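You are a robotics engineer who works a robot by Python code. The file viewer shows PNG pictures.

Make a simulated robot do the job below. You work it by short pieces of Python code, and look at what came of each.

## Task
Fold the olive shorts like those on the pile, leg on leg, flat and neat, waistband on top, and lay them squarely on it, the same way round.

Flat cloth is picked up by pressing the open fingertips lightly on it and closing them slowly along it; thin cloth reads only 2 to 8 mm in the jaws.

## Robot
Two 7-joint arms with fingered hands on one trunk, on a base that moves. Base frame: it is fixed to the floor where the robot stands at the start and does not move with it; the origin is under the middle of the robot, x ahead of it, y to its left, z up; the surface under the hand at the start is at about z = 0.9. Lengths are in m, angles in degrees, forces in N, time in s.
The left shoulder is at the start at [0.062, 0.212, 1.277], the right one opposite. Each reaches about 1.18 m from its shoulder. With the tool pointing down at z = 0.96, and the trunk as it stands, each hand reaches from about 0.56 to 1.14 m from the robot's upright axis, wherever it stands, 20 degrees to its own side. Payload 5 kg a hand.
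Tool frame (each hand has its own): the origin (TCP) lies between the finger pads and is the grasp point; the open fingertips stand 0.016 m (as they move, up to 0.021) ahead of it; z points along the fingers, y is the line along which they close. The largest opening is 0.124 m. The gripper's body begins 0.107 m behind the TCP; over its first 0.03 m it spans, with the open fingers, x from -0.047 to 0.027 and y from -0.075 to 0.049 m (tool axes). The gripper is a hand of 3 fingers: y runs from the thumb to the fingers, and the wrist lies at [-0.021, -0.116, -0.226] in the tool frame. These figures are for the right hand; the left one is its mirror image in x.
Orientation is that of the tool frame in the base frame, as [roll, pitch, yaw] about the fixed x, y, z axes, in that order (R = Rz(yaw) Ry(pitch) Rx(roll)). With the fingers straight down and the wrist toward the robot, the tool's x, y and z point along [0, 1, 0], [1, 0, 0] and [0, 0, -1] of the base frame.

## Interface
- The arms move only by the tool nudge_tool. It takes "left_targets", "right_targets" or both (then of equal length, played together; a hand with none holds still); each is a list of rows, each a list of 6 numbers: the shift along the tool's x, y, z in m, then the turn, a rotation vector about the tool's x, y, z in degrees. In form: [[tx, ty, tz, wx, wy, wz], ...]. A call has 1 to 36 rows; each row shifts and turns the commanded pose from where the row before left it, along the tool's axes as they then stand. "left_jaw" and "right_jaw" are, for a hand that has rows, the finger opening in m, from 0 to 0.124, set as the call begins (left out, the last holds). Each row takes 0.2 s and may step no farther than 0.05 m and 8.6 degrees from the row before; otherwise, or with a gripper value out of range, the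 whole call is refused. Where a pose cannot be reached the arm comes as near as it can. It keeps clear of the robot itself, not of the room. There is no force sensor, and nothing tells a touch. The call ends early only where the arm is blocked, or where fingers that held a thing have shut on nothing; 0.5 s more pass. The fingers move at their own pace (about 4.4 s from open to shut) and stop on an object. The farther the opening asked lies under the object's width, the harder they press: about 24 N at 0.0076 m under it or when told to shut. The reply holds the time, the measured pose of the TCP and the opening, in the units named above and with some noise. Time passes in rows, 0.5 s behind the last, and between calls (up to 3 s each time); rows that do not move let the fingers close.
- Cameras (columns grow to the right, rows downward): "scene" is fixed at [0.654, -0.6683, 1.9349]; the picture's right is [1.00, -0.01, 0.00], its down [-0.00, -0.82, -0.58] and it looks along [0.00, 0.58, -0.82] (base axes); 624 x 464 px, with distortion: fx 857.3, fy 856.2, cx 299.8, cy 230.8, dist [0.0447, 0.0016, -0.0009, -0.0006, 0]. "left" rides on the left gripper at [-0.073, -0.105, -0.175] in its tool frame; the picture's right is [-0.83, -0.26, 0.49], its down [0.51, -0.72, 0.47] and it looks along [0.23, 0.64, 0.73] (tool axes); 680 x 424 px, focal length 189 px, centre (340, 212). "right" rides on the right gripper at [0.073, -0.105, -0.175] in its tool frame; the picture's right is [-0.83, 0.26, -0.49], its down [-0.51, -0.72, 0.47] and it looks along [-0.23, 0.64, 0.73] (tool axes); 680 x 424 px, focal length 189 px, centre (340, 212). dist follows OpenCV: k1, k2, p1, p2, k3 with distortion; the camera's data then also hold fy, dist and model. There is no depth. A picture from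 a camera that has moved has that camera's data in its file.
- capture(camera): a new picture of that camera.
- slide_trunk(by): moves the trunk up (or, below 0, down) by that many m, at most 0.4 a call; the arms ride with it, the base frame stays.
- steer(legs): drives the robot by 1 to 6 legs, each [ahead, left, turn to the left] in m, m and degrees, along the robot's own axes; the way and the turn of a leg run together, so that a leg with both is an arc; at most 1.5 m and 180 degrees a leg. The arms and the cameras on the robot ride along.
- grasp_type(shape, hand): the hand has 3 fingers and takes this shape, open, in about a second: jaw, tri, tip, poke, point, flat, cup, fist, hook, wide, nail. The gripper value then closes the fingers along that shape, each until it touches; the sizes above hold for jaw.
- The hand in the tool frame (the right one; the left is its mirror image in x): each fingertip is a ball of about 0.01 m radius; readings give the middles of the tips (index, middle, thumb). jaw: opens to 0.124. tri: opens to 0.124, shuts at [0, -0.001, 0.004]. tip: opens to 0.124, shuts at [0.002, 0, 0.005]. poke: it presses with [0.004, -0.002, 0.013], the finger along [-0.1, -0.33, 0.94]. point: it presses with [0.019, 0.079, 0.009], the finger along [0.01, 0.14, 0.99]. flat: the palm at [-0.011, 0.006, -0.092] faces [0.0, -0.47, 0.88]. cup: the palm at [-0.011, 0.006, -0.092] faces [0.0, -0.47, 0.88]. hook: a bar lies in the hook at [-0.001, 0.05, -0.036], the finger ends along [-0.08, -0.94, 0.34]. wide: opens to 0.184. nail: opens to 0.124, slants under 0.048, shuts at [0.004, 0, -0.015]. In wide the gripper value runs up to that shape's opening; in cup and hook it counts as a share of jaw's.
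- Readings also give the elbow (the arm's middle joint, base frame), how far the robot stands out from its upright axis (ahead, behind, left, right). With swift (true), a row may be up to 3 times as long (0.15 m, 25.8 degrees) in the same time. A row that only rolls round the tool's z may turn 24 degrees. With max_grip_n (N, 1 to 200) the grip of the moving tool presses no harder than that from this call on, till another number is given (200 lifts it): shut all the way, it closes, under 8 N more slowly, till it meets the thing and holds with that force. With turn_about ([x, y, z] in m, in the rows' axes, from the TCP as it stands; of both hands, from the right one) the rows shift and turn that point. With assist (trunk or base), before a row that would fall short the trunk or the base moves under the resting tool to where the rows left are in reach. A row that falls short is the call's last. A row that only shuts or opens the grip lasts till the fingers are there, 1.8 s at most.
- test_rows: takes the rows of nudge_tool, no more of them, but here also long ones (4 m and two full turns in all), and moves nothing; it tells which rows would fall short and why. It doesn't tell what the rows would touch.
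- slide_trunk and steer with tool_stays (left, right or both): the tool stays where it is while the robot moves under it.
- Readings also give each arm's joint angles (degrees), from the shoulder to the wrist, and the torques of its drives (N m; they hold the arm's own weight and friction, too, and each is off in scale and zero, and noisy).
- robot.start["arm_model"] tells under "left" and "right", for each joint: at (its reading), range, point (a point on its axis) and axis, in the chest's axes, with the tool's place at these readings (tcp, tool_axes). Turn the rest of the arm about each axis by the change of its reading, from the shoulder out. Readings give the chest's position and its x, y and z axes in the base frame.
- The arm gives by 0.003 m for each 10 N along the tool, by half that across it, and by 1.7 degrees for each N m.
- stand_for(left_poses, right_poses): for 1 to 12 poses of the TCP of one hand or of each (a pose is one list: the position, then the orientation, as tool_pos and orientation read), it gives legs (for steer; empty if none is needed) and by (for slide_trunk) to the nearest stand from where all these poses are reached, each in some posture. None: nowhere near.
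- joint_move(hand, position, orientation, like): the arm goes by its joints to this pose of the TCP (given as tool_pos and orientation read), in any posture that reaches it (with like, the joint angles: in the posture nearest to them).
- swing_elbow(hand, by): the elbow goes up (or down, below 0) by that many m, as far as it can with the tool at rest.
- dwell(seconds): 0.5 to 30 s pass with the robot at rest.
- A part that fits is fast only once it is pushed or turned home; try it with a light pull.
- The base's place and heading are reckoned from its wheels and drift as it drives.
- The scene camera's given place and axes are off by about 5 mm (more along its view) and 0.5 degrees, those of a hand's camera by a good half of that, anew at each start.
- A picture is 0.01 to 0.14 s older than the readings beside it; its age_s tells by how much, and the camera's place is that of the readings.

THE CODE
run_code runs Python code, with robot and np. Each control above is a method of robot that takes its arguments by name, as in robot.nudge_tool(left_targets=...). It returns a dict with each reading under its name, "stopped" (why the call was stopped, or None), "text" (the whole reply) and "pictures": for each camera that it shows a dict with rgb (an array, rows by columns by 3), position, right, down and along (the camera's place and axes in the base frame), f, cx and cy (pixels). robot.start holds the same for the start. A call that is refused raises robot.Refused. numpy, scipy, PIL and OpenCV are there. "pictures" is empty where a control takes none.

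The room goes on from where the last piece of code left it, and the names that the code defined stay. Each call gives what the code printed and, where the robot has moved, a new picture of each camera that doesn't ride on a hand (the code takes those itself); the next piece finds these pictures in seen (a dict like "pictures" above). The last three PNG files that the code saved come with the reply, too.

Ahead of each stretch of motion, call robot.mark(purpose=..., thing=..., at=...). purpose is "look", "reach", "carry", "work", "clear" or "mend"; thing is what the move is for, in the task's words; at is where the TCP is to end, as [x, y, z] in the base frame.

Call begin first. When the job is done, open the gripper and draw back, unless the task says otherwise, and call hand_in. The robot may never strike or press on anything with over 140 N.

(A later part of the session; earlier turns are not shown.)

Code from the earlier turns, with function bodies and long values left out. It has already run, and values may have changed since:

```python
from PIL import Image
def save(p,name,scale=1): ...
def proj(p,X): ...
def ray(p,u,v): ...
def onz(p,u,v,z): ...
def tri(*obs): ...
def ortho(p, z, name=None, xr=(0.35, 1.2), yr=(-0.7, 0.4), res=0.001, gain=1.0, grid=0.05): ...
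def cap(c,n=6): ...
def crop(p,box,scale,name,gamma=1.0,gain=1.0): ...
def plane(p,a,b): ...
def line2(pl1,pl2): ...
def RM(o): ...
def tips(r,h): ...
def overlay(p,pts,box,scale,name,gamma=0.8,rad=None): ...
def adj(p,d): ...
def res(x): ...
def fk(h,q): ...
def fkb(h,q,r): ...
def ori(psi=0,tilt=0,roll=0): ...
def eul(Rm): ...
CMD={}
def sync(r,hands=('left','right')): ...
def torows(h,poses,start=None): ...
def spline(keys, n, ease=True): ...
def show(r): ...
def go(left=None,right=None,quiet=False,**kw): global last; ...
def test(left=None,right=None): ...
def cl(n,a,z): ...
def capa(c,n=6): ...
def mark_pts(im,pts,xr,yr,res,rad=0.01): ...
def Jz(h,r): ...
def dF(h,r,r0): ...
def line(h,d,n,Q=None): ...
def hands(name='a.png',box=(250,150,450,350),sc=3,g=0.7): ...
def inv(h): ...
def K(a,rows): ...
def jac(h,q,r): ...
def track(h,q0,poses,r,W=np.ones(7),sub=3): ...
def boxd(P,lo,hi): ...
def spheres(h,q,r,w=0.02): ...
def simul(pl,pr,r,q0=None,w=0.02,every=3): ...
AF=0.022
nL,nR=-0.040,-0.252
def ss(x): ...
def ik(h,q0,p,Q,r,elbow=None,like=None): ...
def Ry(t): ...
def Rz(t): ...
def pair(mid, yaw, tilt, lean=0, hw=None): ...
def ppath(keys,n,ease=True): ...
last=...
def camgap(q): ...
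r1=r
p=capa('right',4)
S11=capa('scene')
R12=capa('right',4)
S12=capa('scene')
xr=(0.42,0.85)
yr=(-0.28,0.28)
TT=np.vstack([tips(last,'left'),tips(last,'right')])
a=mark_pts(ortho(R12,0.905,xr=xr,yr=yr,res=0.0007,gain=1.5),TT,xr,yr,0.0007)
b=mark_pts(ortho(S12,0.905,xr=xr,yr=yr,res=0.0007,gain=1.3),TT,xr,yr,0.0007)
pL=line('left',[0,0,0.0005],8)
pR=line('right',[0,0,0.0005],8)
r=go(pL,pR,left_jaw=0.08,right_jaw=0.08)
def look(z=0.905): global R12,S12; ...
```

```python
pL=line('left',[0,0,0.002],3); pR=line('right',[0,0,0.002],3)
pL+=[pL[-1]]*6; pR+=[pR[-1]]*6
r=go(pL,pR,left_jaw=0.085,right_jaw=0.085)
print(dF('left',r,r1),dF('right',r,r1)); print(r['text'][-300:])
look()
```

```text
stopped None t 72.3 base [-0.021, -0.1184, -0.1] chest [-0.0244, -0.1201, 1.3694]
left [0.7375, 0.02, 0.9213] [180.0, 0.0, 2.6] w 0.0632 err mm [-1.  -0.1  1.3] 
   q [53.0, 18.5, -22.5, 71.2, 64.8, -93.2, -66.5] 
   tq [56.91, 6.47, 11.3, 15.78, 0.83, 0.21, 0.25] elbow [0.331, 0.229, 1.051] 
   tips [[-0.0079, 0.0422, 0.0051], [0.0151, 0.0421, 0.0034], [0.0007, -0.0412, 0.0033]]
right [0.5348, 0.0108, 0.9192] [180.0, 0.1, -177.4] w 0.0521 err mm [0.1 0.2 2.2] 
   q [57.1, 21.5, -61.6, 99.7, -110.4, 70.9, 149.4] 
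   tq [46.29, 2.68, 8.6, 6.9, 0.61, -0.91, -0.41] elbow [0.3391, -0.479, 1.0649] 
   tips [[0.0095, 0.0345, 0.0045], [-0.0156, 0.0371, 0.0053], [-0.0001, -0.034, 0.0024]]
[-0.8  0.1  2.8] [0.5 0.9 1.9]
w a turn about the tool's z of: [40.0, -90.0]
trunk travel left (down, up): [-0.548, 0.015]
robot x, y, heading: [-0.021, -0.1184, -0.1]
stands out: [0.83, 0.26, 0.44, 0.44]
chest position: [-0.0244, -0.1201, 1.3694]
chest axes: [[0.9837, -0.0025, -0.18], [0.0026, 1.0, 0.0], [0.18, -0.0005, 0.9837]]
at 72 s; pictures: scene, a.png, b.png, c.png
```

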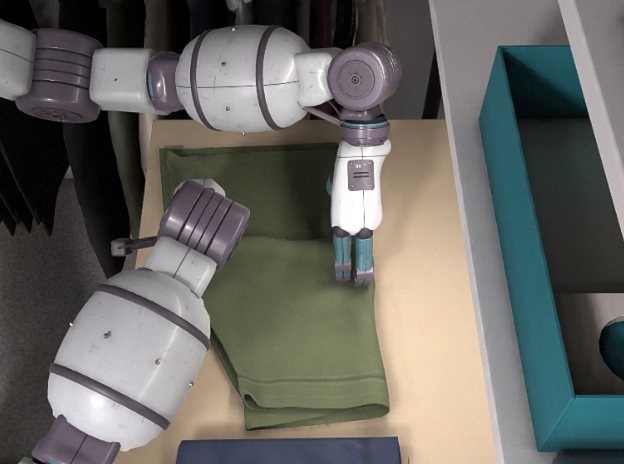

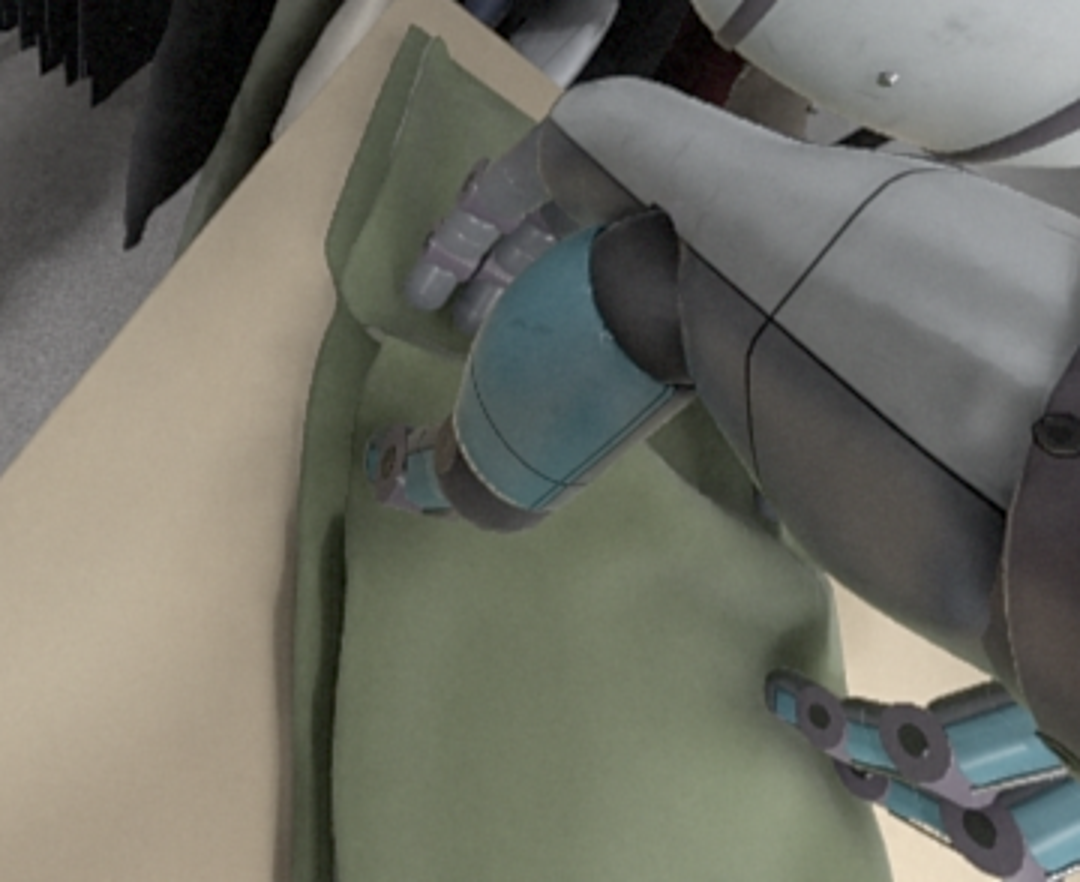

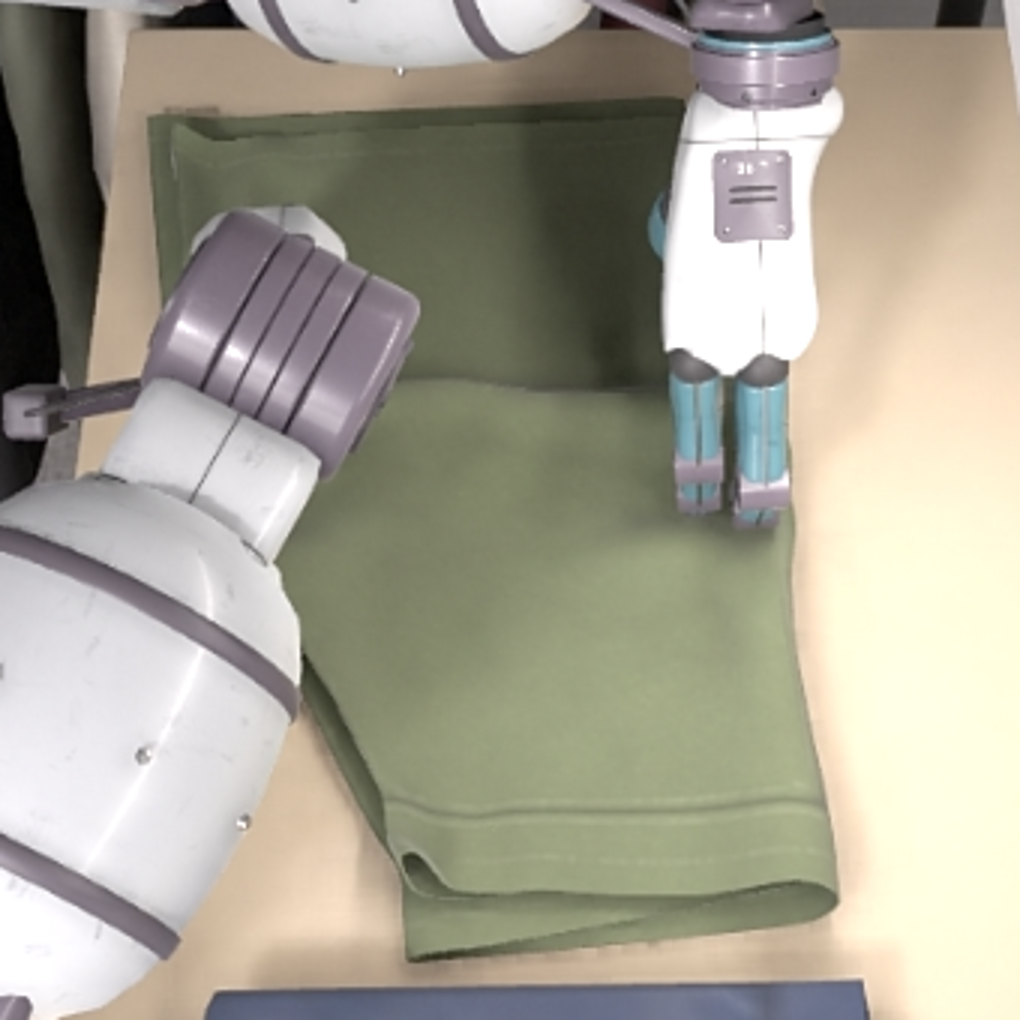

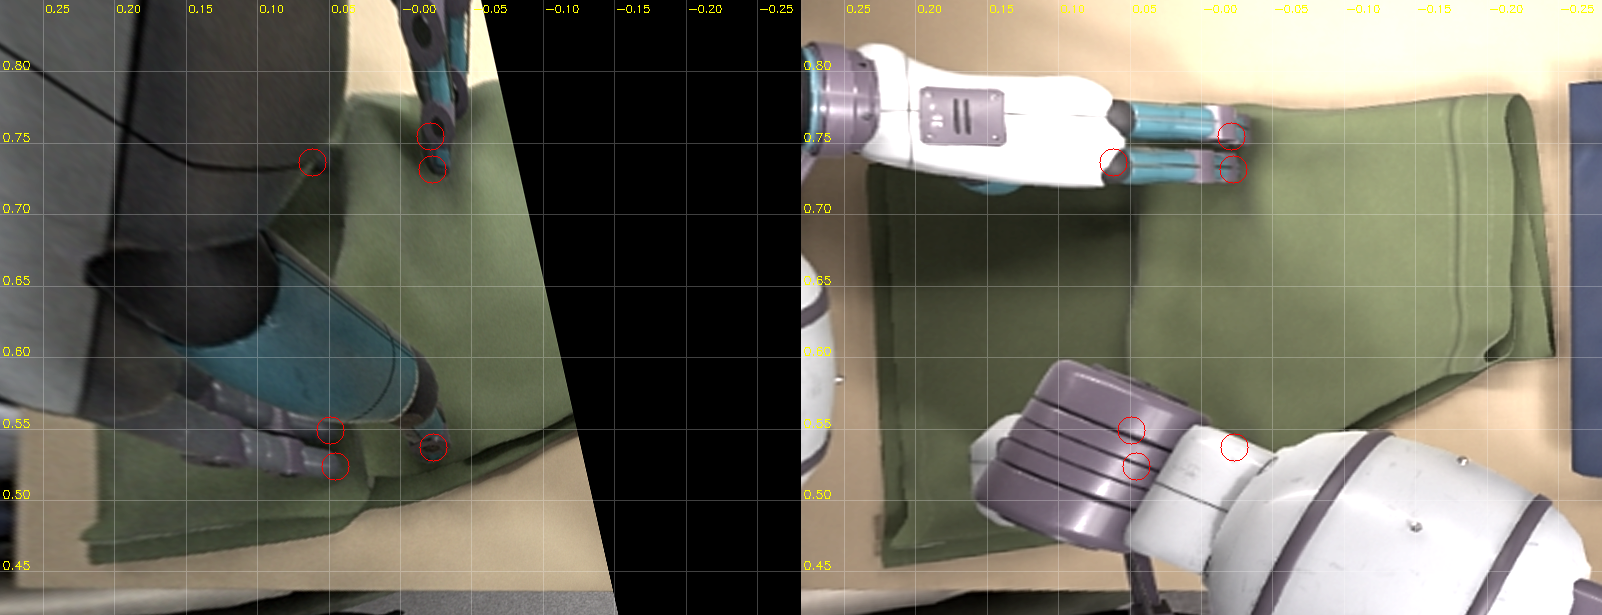

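```python
print(r['text'][-900:])
pL=line('left',[0,0,0.002],4); pR=line('right',[0,0,0.0025],4)
pL+=[pL[-1]]*3; pR+=[pR[-1]]*3
r=go(pL,pR,left_jaw=0.09,right_jaw=0.09)
print(dF('left',r,r1),dF('right',r,r1))
look()
```

```text
-22.5, 71.2, 64.8, -93.2, -66.5]
left_joint torques: [56.91, 6.47, 11.3, 15.78, 0.83, 0.21, 0.25]
left_elbow: [0.331, 0.229, 1.051]
right_tool_pos: [0.5348, 0.0108, 0.9192]
right_orientation: [180.0, 0.1, -177.4]
right_width: 0.0521
right_shape: jaw
right_fingertips: [[0.0095, 0.0345, 0.0045], [-0.0156, 0.0371, 0.0053], [-0.0001, -0.034, 0.0024]]
right_joint angles: [57.1, 21.5, -61.6, 99.7, -110.4, 70.9, 149.4]
right_joint torques: [46.29, 2.68, 8.6, 6.9, 0.61, -0.91, -0.41]
right_elbow: [0.3391, -0.479, 1.0649]
left joints allow a turn about the tool's z of: [120.0, -70.0]
right joints allow a turn about the tool's z of: [40.0, -90.0]
trunk travel left (down, up): [-0.548, 0.015]
robot x, y, heading: [-0.021, -0.1184, -0.1]
stands out: [0.83, 0.26, 0.44, 0.44]
chest position: [-0.0244, -0.1201, 1.3694]
chest axes: [[0.9837, -0.0025, -0.18], [0.0026, 1.0, 0.0], [0.18, -0.0005, 0.9837]]
stopped None t 74.8 base [-0.021, -0.1184, -0.1] chest [-0.0239, -0.12, 1.3694]
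left [0.7377, 0.0204, 0.9226] [180.0, 0.0, 2.6] w 0.0635 err mm [-0.8  0.3  0.6] 
   q [53.1, 18.5, -22.5, 71.4, 64.9, -93.3, -66.3] 
   tq [58.56, 6.17, 12.41, 17.04, 1.4, 0.06, 0.07] elbow [0.3319, 0.2302, 1.0521] 
   tips [[-0.0079, 0.0422, 0.0051], [0.0151, 0.0421, 0.0034], [-0.001, -0.0405, 0.0024]]
right [0.5345, 0.0099, 0.9206] [180.0, 0.1, -177.4] w 0.0512 err mm [-0.2 -0.7  1.1] 
   q [57.1, 21.6, -61.6, 99.9, -110.4, 71.1, 149.6] 
   tq [47.28, 1.24, 9.85, 7.57, 0.95, -1.16, -0.33] elbow [0.3391, -0.4801, 1.0651] 
   tips [[0.0088, 0.0342, 0.0052], [-0.015, 0.0362, 0.0048], [0.0008, -0.0344, 0.0033]]
[ 0.1  0.1 -0.9] [ 0.9  0.6 -0.8]
at 75 s; pictures: scene, a.png, b.png, c.png
```

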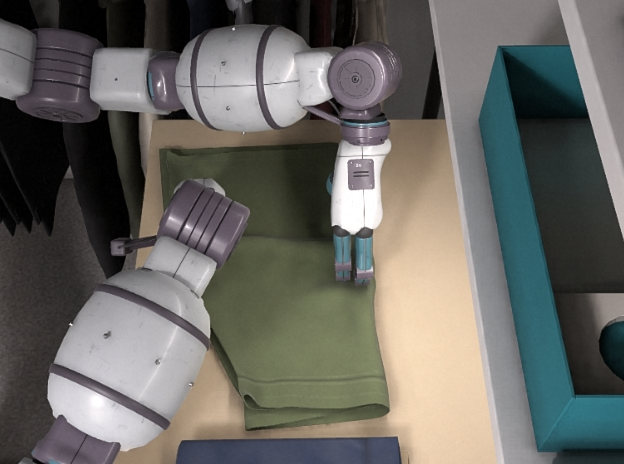

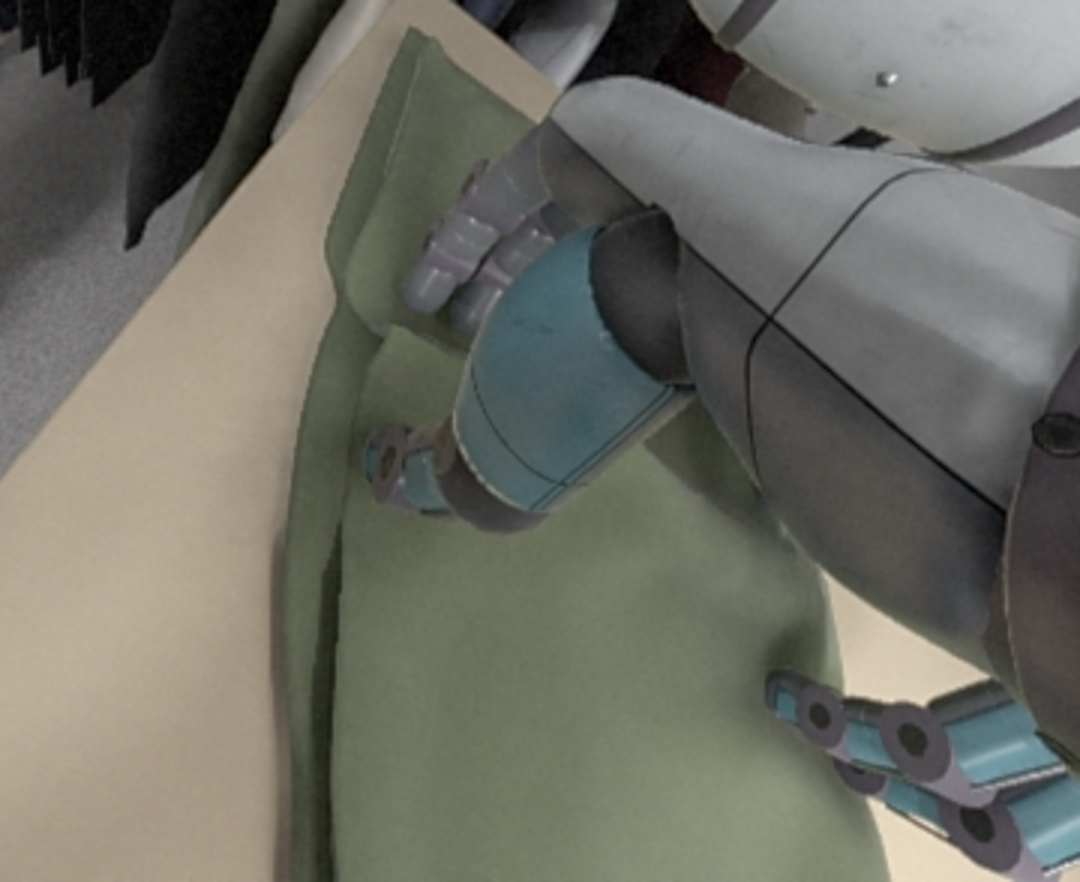

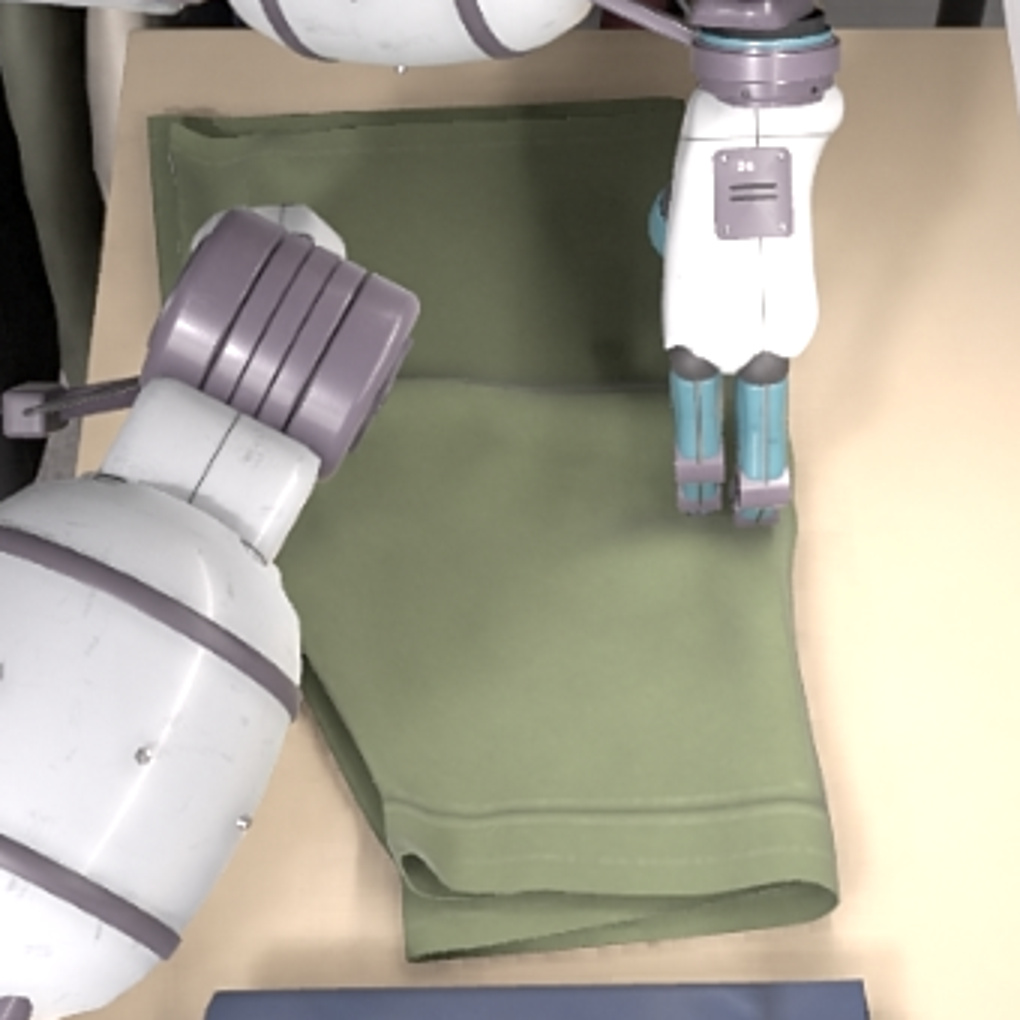

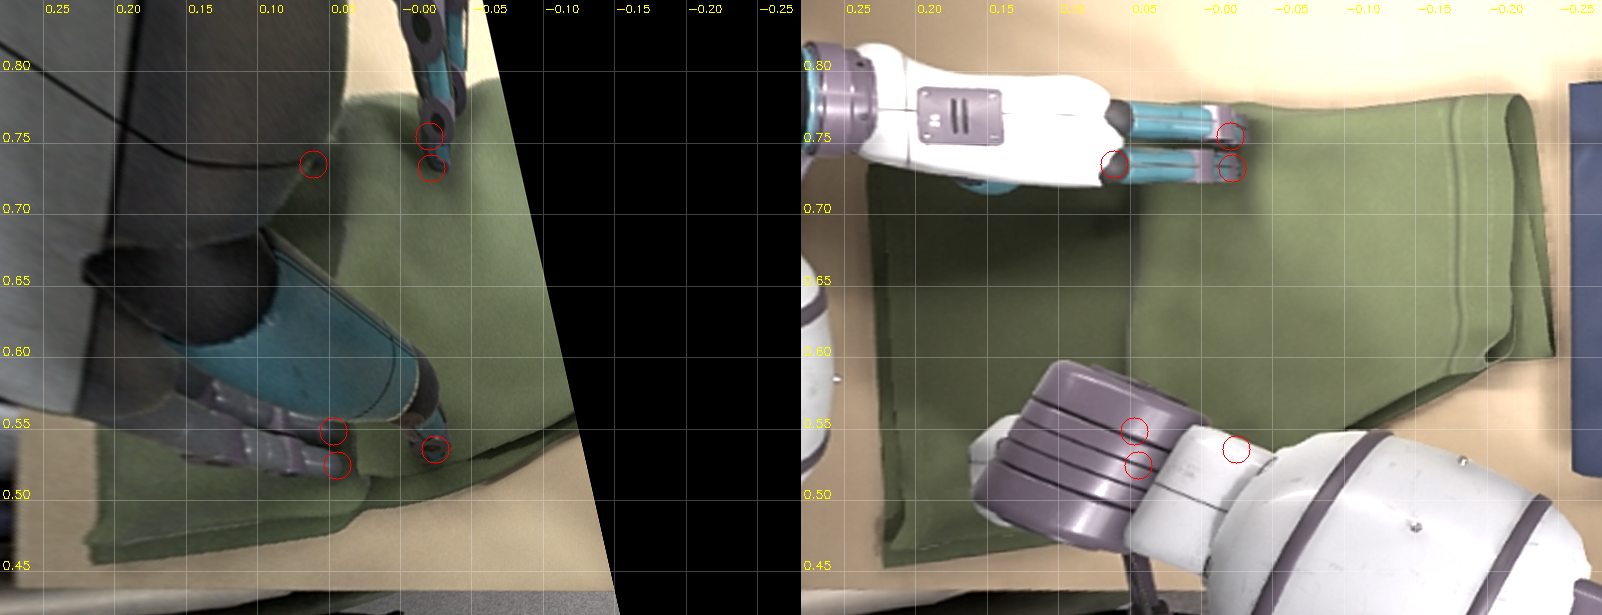

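```python
robot.mark(purpose='mend',thing='new pinch on both legs of the olive shorts',at=[0.745,0.014,0.92])
l0,r0_=CMD['left'][0],CMD['right'][0]
pL=spline([[*l0,-87.4,0,0],[l0[0]+0.001,l0[1],0.945,-86,0,0],[0.745,0.014,0.955,-78,0,0]],7)
pR=spline([[*r0_,92.6,0,0],[r0_[0]-0.001,r0_[1],0.945,91,0,0],[0.522,0.011,0.955,79,0,0]],7)
r=go(pL,pR,left_jaw=0.076,right_jaw=0.076)
look(0.903)
```

```text
stopped None t 76.8 base [-0.021, -0.1184, -0.1] chest [-0.0241, -0.12, 1.3693]
left [0.7439, 0.014, 0.9557] [-180.0, 0.1, 12.0] w 0.0725 err mm [-1.1  0.   0.7] 
   q [52.7, 18.6, -21.0, 76.3, 61.8, -91.6, -55.4] 
   tq [59.03, 6.4, 14.14, 16.16, 1.31, 0.32, 0.21] elbow [0.33, 0.2311, 1.0497] 
   tips [[-0.0078, 0.0464, 0.0056], [0.0148, 0.0487, 0.0038], [-0.0001, -0.0486, 0.003]]
right [0.5224, 0.0104, 0.9565] [-179.9, 0.2, 169.1] w 0.0741 err mm [ 0.4 -0.6  1.5] 
   q [56.7, 23.1, -60.5, 107.9, -119.8, 71.8, 168.8] 
   tq [45.42, 1.41, 8.96, 7.47, 0.37, -1.44, -0.45] elbow [0.3339, -0.491, 1.066] 
   tips [[0.0086, 0.0466, 0.0056], [-0.0164, 0.0478, 0.0057], [0.0005, -0.0489, 0.0039]]
at 77 s; pictures: scene, a.png, b.png, c.png
```

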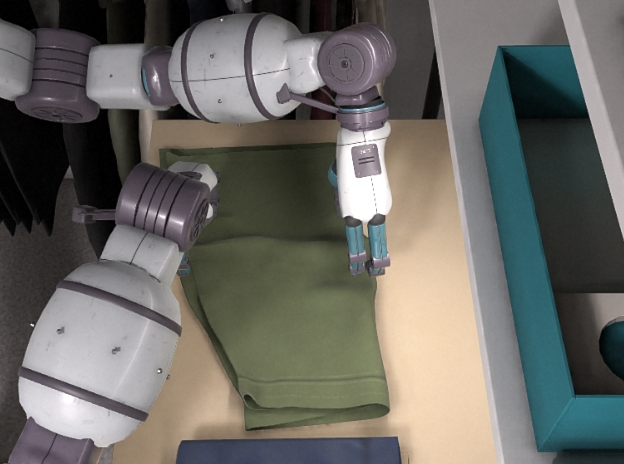

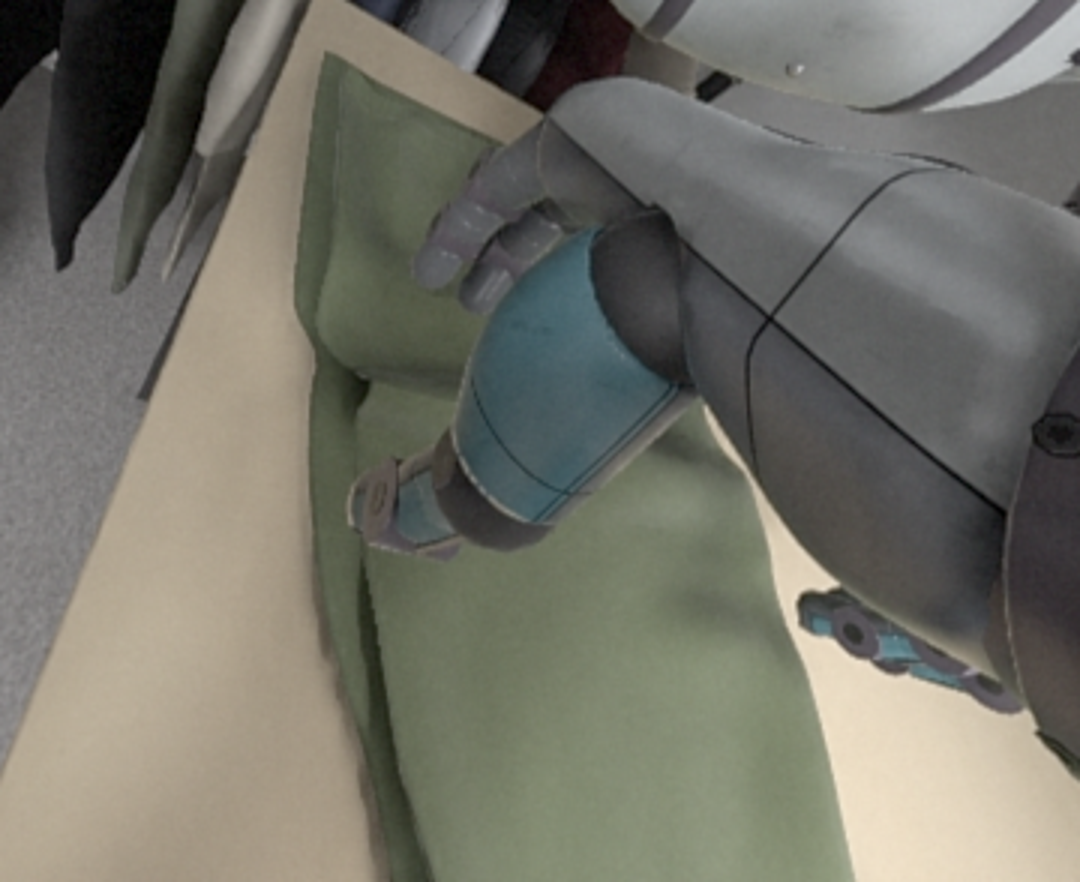

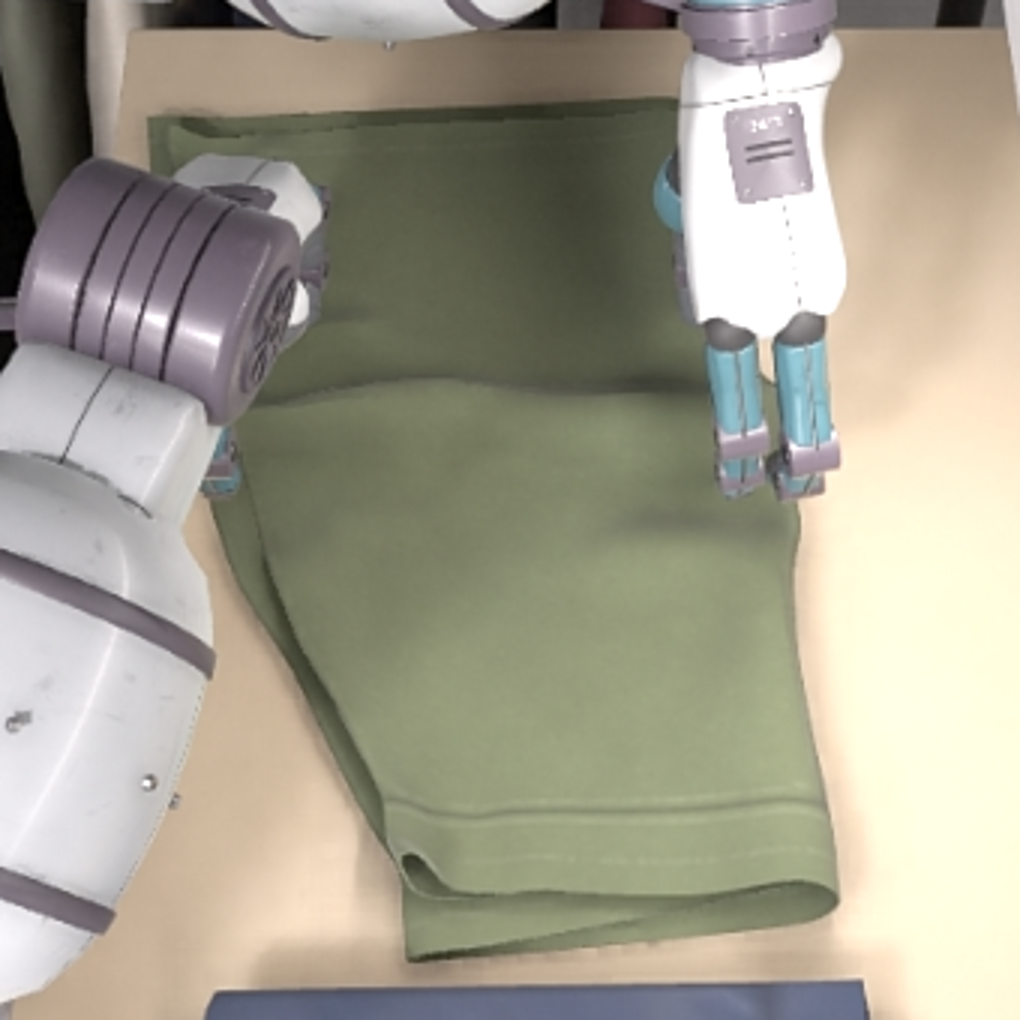

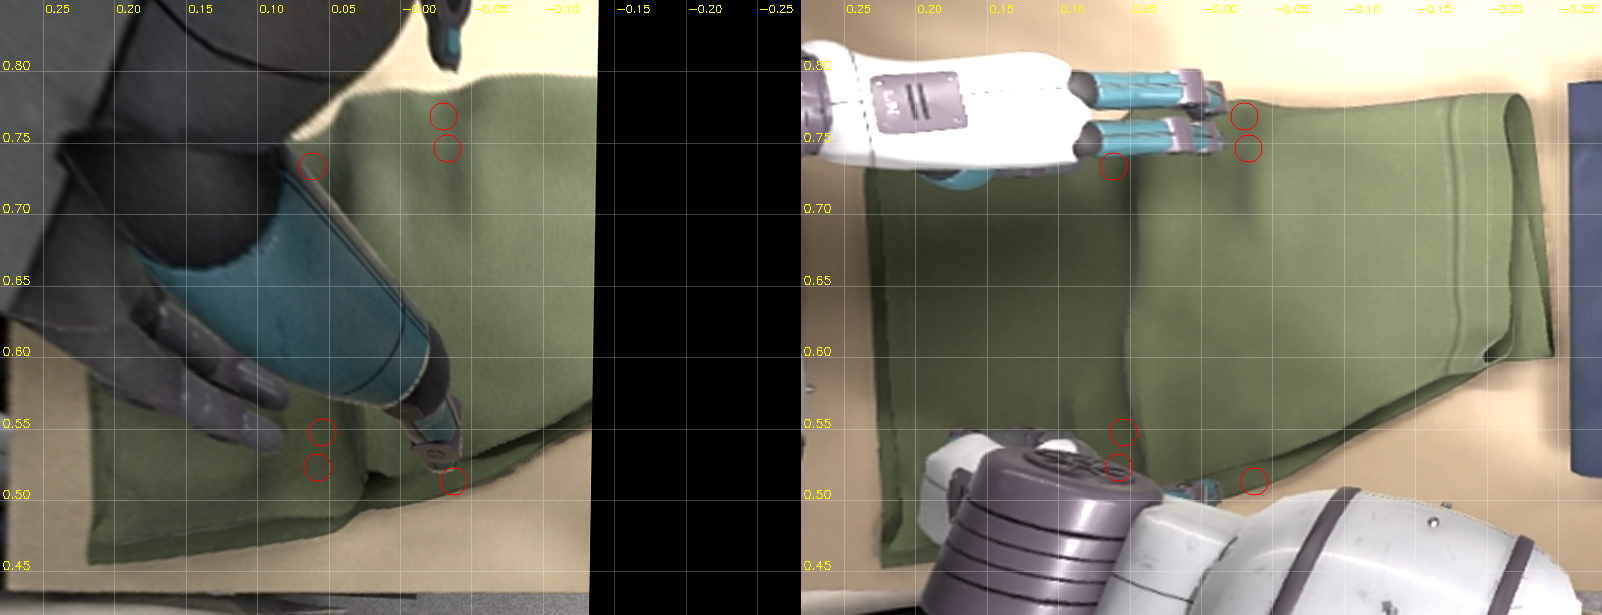

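```python
l0,r0_=CMD['left'][0],CMD['right'][0]
pL=spline([[*l0,-78,0,0],[0.750,0.014,0.937,-81.5,0,0],[0.7505,0.014,0.917,-82,0,0]],6)
pR=spline([[*r0_,79,0,0],[0.5205,0.011,0.937,85.5,1,0],[0.5205,0.011,0.9135,86,1.3,0]],6)
r=go(pL,pR)
print(dF('left',r,r1),dF('right',r,r1))
look(0.902)
```

```text
stopped None t 78.5 base [-0.021, -0.1184, -0.1] chest [-0.0255, -0.1202, 1.3697]
left [0.7498, 0.0135, 0.9209] [179.7, -0.2, 8.3] w 0.0741 err mm [-0.7 -0.5  3.9] 
   q [52.8, 17.8, -22.0, 71.0, 62.8, -90.0, -62.2] 
   tq [50.73, 5.81, 9.44, 12.76, 0.64, -0.4, -0.03] elbow [0.3319, 0.2239, 1.0499] 
   tips [[-0.0078, 0.0464, 0.0056], [0.0162, 0.0473, 0.0043], [-0.0001, -0.0486, 0.003]]
right [0.5203, 0.0107, 0.9167] [178.7, 0.3, 176.0] w 0.0741 err mm [-0.2 -0.3  3.2] 
   q [54.7, 23.2, -61.5, 104.0, -115.8, 68.2, 157.8] 
   tq [41.52, 3.36, 7.65, 6.36, 0.53, -0.87, -0.3] elbow [0.3232, -0.492, 1.0551] 
   tips [[0.0086, 0.0466, 0.0056], [-0.0164, 0.0478, 0.0057], [0.0005, -0.0489, 0.0039]]
[0.8 1.3 9.3] [ 0.5 -0.3  4.9]
at 79 s; pictures: scene, a.png, b.png, c.png
```

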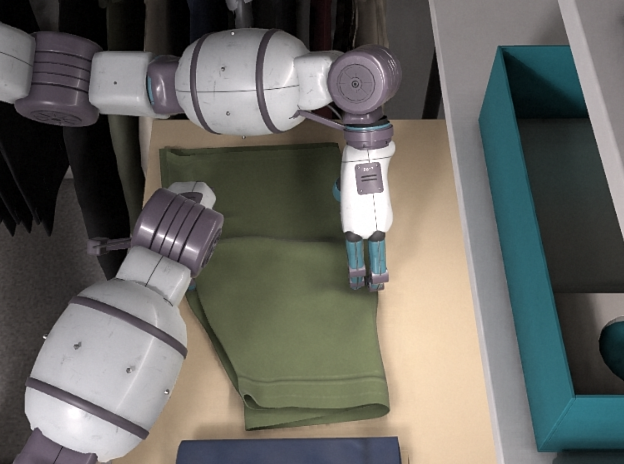

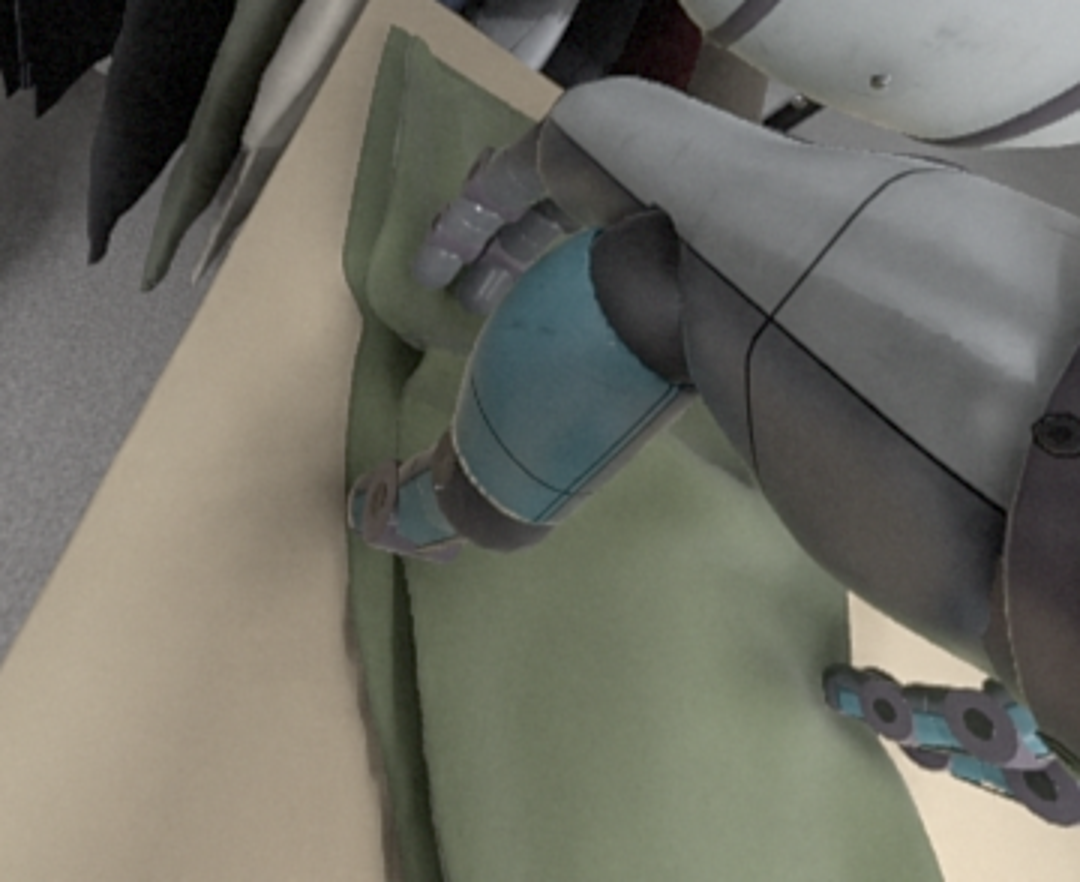

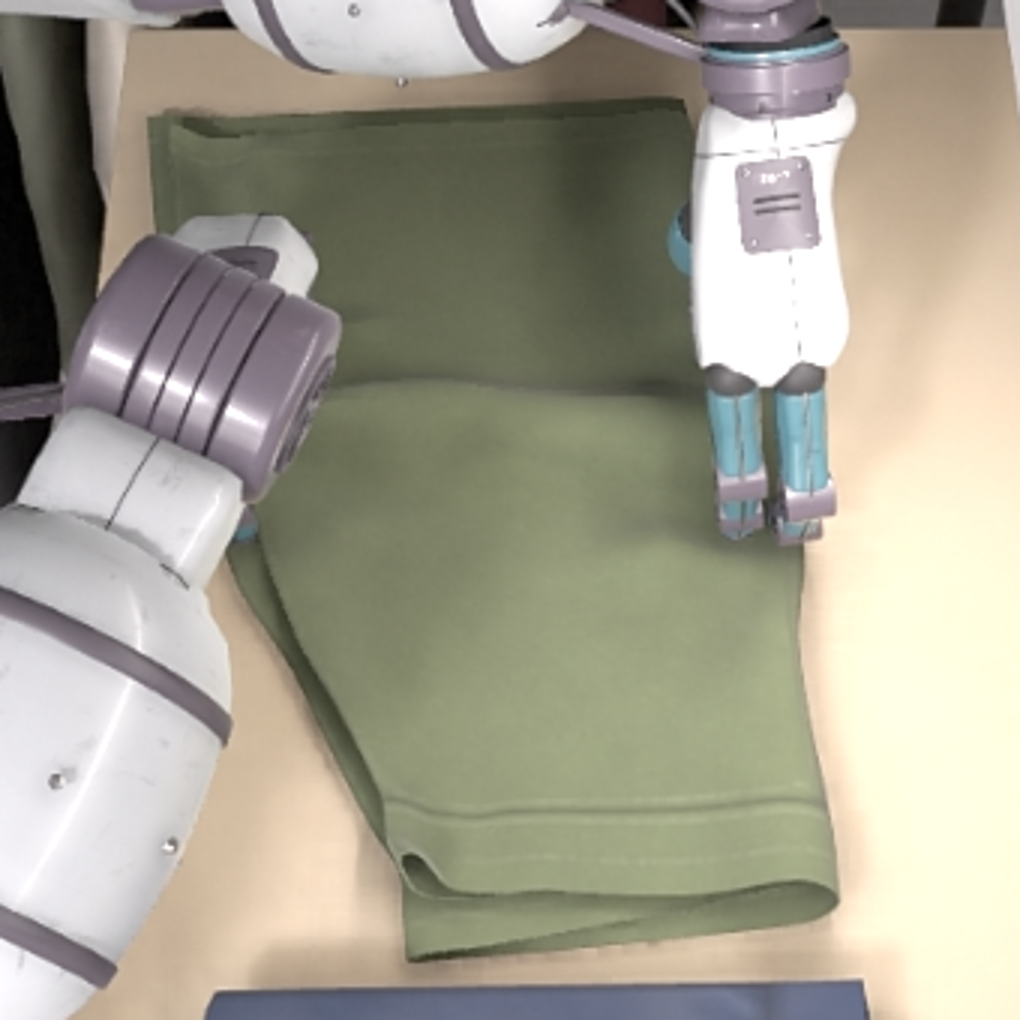

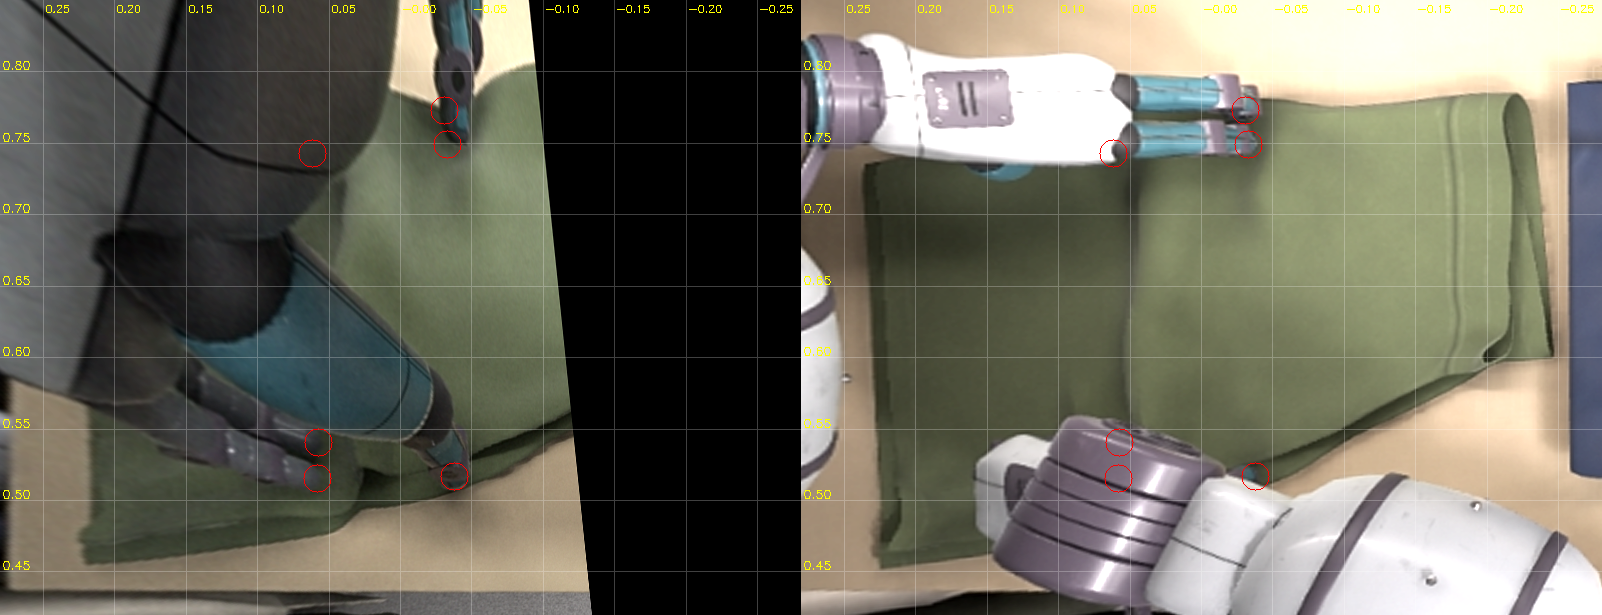

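```python
robot.mark(purpose='work',thing='pinch both legs of the olive shorts along the middle fold line',at=[0.7455,0.059,0.916])
pL=line('left',[-0.005,0.044,-0.001],13); pR=line('right',[0.002,0.044,-0.0015],13)
pL+=[pL[-1]]*2; pR+=[pR[-1]]*2
r=go(pL,pR,left_jaw=0.0,right_jaw=0.0)
print(dF('left',r,r1),dF('right',r,r1))
look(0.903)
```

```text
stopped None t 82.0 base [-0.021, -0.1183, -0.1] chest [-0.0256, -0.1207, 1.3694]
left [0.7437, 0.0563, 0.9205] [179.6, -0.1, 8.2] w 0.0459 err mm [-1.8 -1.7  4.5] 
   q [51.9, 20.2, -19.6, 71.4, 64.0, -91.7, -64.6] 
   tq [50.93, 10.76, 9.47, 13.63, -0.15, -0.45, 0.06] elbow [0.3219, 0.2448, 1.0487] 
   tips [[-0.0084, 0.0433, 0.0048], [0.0153, 0.0512, 0.0041], [-0.0012, -0.0136, 0.0026]]
right [0.5225, 0.0542, 0.9166] [178.9, 0.4, 176.0] w 0.0071 err mm [ 0.  -0.8  4.6] 
   q [56.0, 18.5, -63.2, 100.8, -118.0, 68.2, 159.8] 
   tq [41.15, -0.2, 6.92, 5.83, 0.67, -1.06, -0.33] elbow [0.338, -0.4539, 1.053] 
   tips [[0.0079, 0.0017, 0.0037], [-0.0166, 0.0042, 0.0047], [-0.0012, -0.024, 0.0031]]
[ 0.5 -2.7  8.2] [ 0.6 -3.1  6.9]
at 83 s; pictures: scene, a.png, b.png, c.png
```

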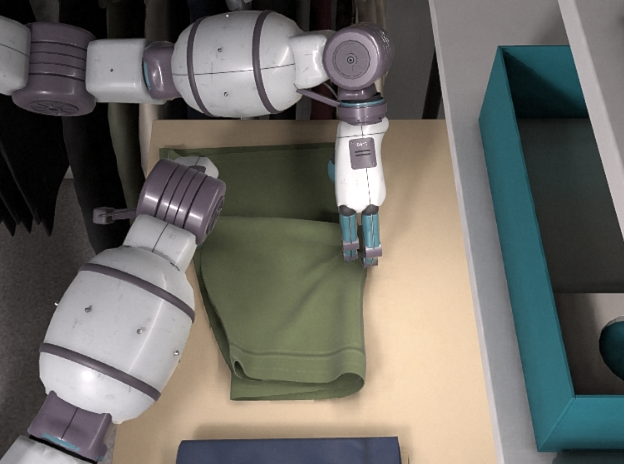

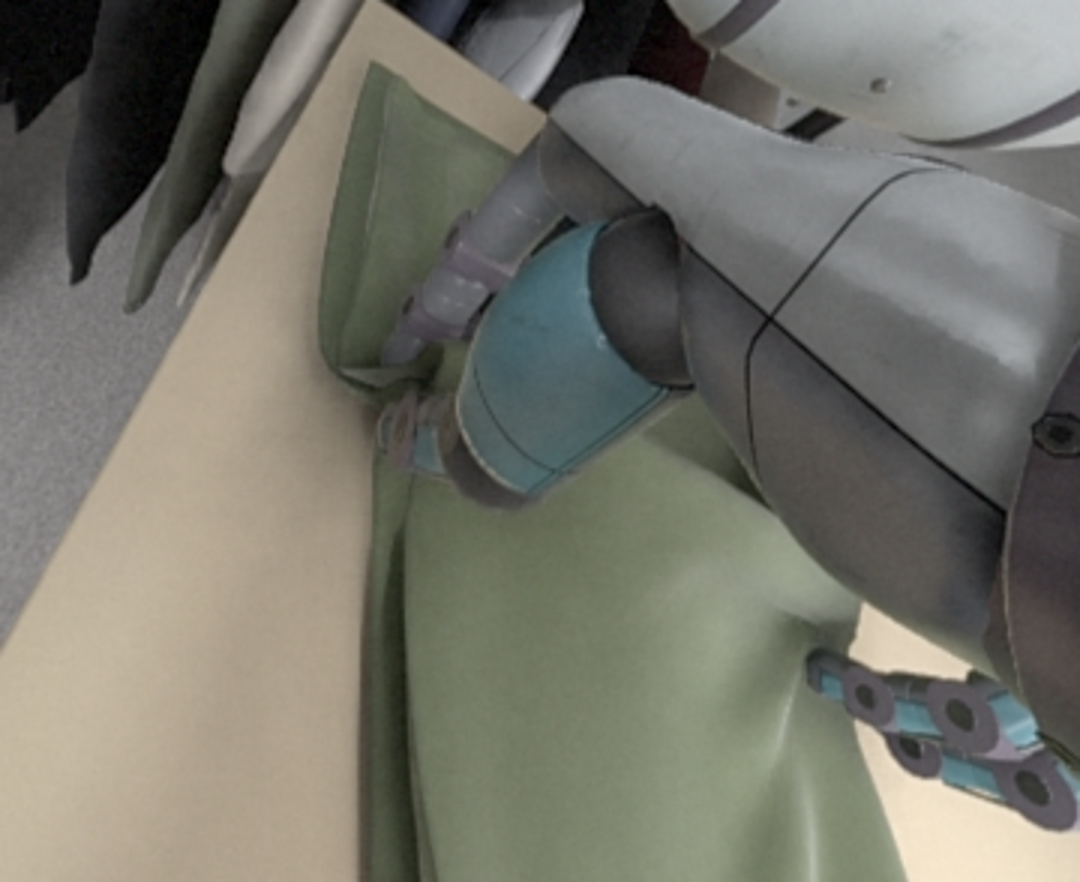

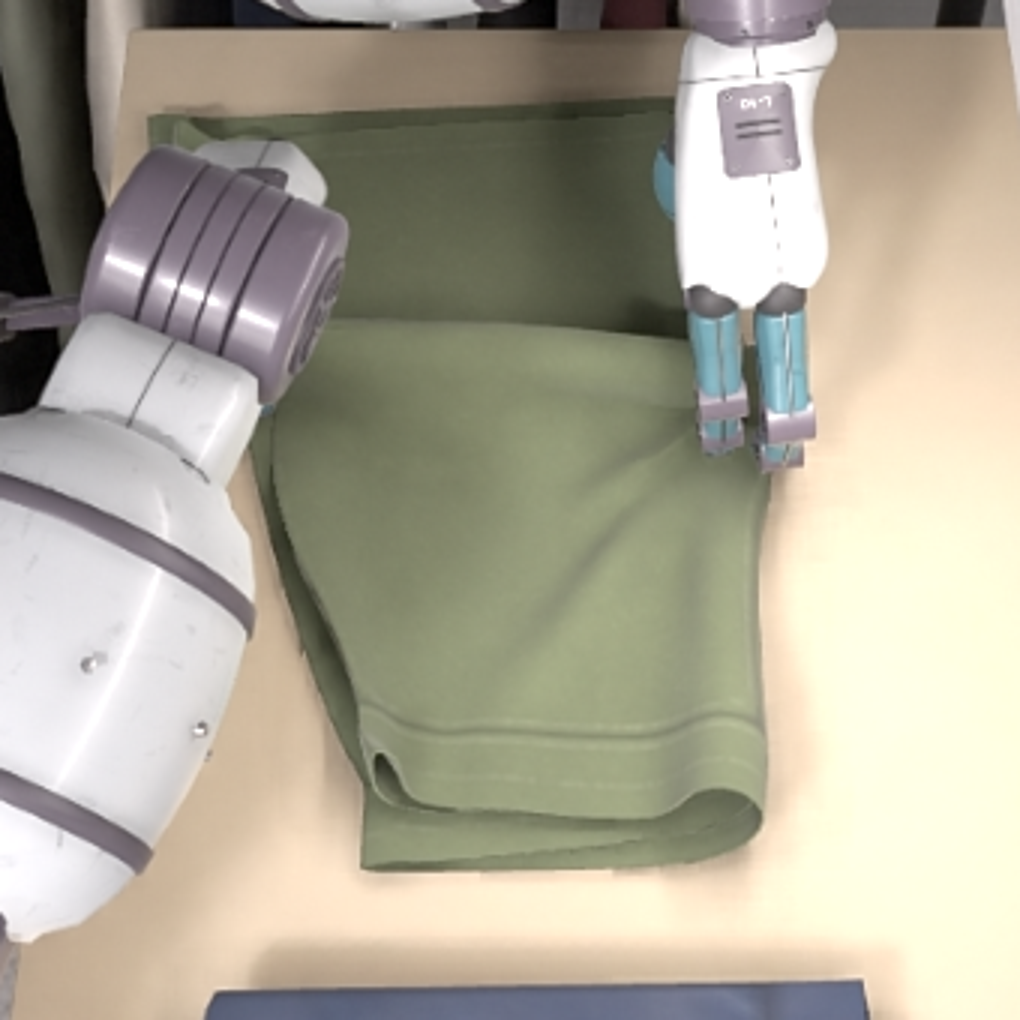

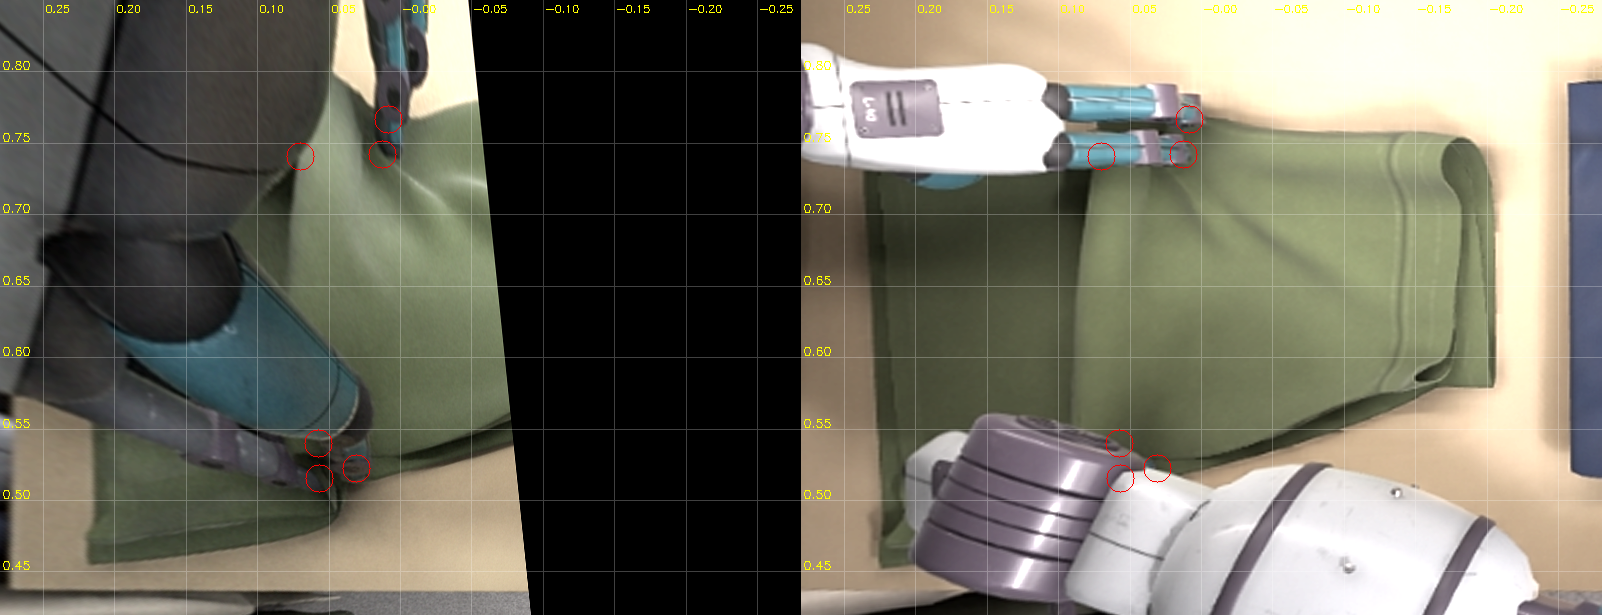

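```python
pL=line('left',[0,0,0.003],3); pL+=[pL[-1]]*7
r=go(pL,None,left_jaw=0.0)
print(dF('left',r,r1),dF('right',r,r1))
look(0.903)
```

```text
stopped None t 84.7 base [-0.021, -0.1184, -0.1] chest [-0.0253, -0.1206, 1.3695]
left [0.7434, 0.0565, 0.9209] [179.8, 0.0, 8.1] w 0.0245 err mm [-2.1 -1.5  1.9] 
   q [51.9, 20.3, -19.7, 71.5, 64.0, -91.9, -64.5] 
   tq [55.74, 9.73, 13.05, 15.02, 0.67, 0.23, 0.03] elbow [0.3219, 0.2448, 1.0487] 
   tips [[-0.0076, 0.0288, 0.0049], [0.0157, 0.0348, 0.0024], [-0.0027, 0.009, -0.0031]]
right [0.5226, 0.0538, 0.9169] [179.0, 0.4, 175.9] w 0.0 err mm [ 0.1 -1.2  4.9] 
   q [56.1, 18.5, -63.3, 100.9, -118.1, 68.3, 159.9] 
   tq [41.48, 0.16, 6.44, 5.55, 0.32, -1.08, -0.39] elbow [0.3378, -0.4539, 1.0539] 
   tips [[0.0071, -0.0009, 0.0035], [-0.0162, 0.0009, 0.0042], [-0.0017, -0.0219, 0.0041]]
[-1.3 -2.4  1.4] [-0.4 -3.4  8.3]
at 85 s; pictures: scene, a.png, b.png, c.png
```

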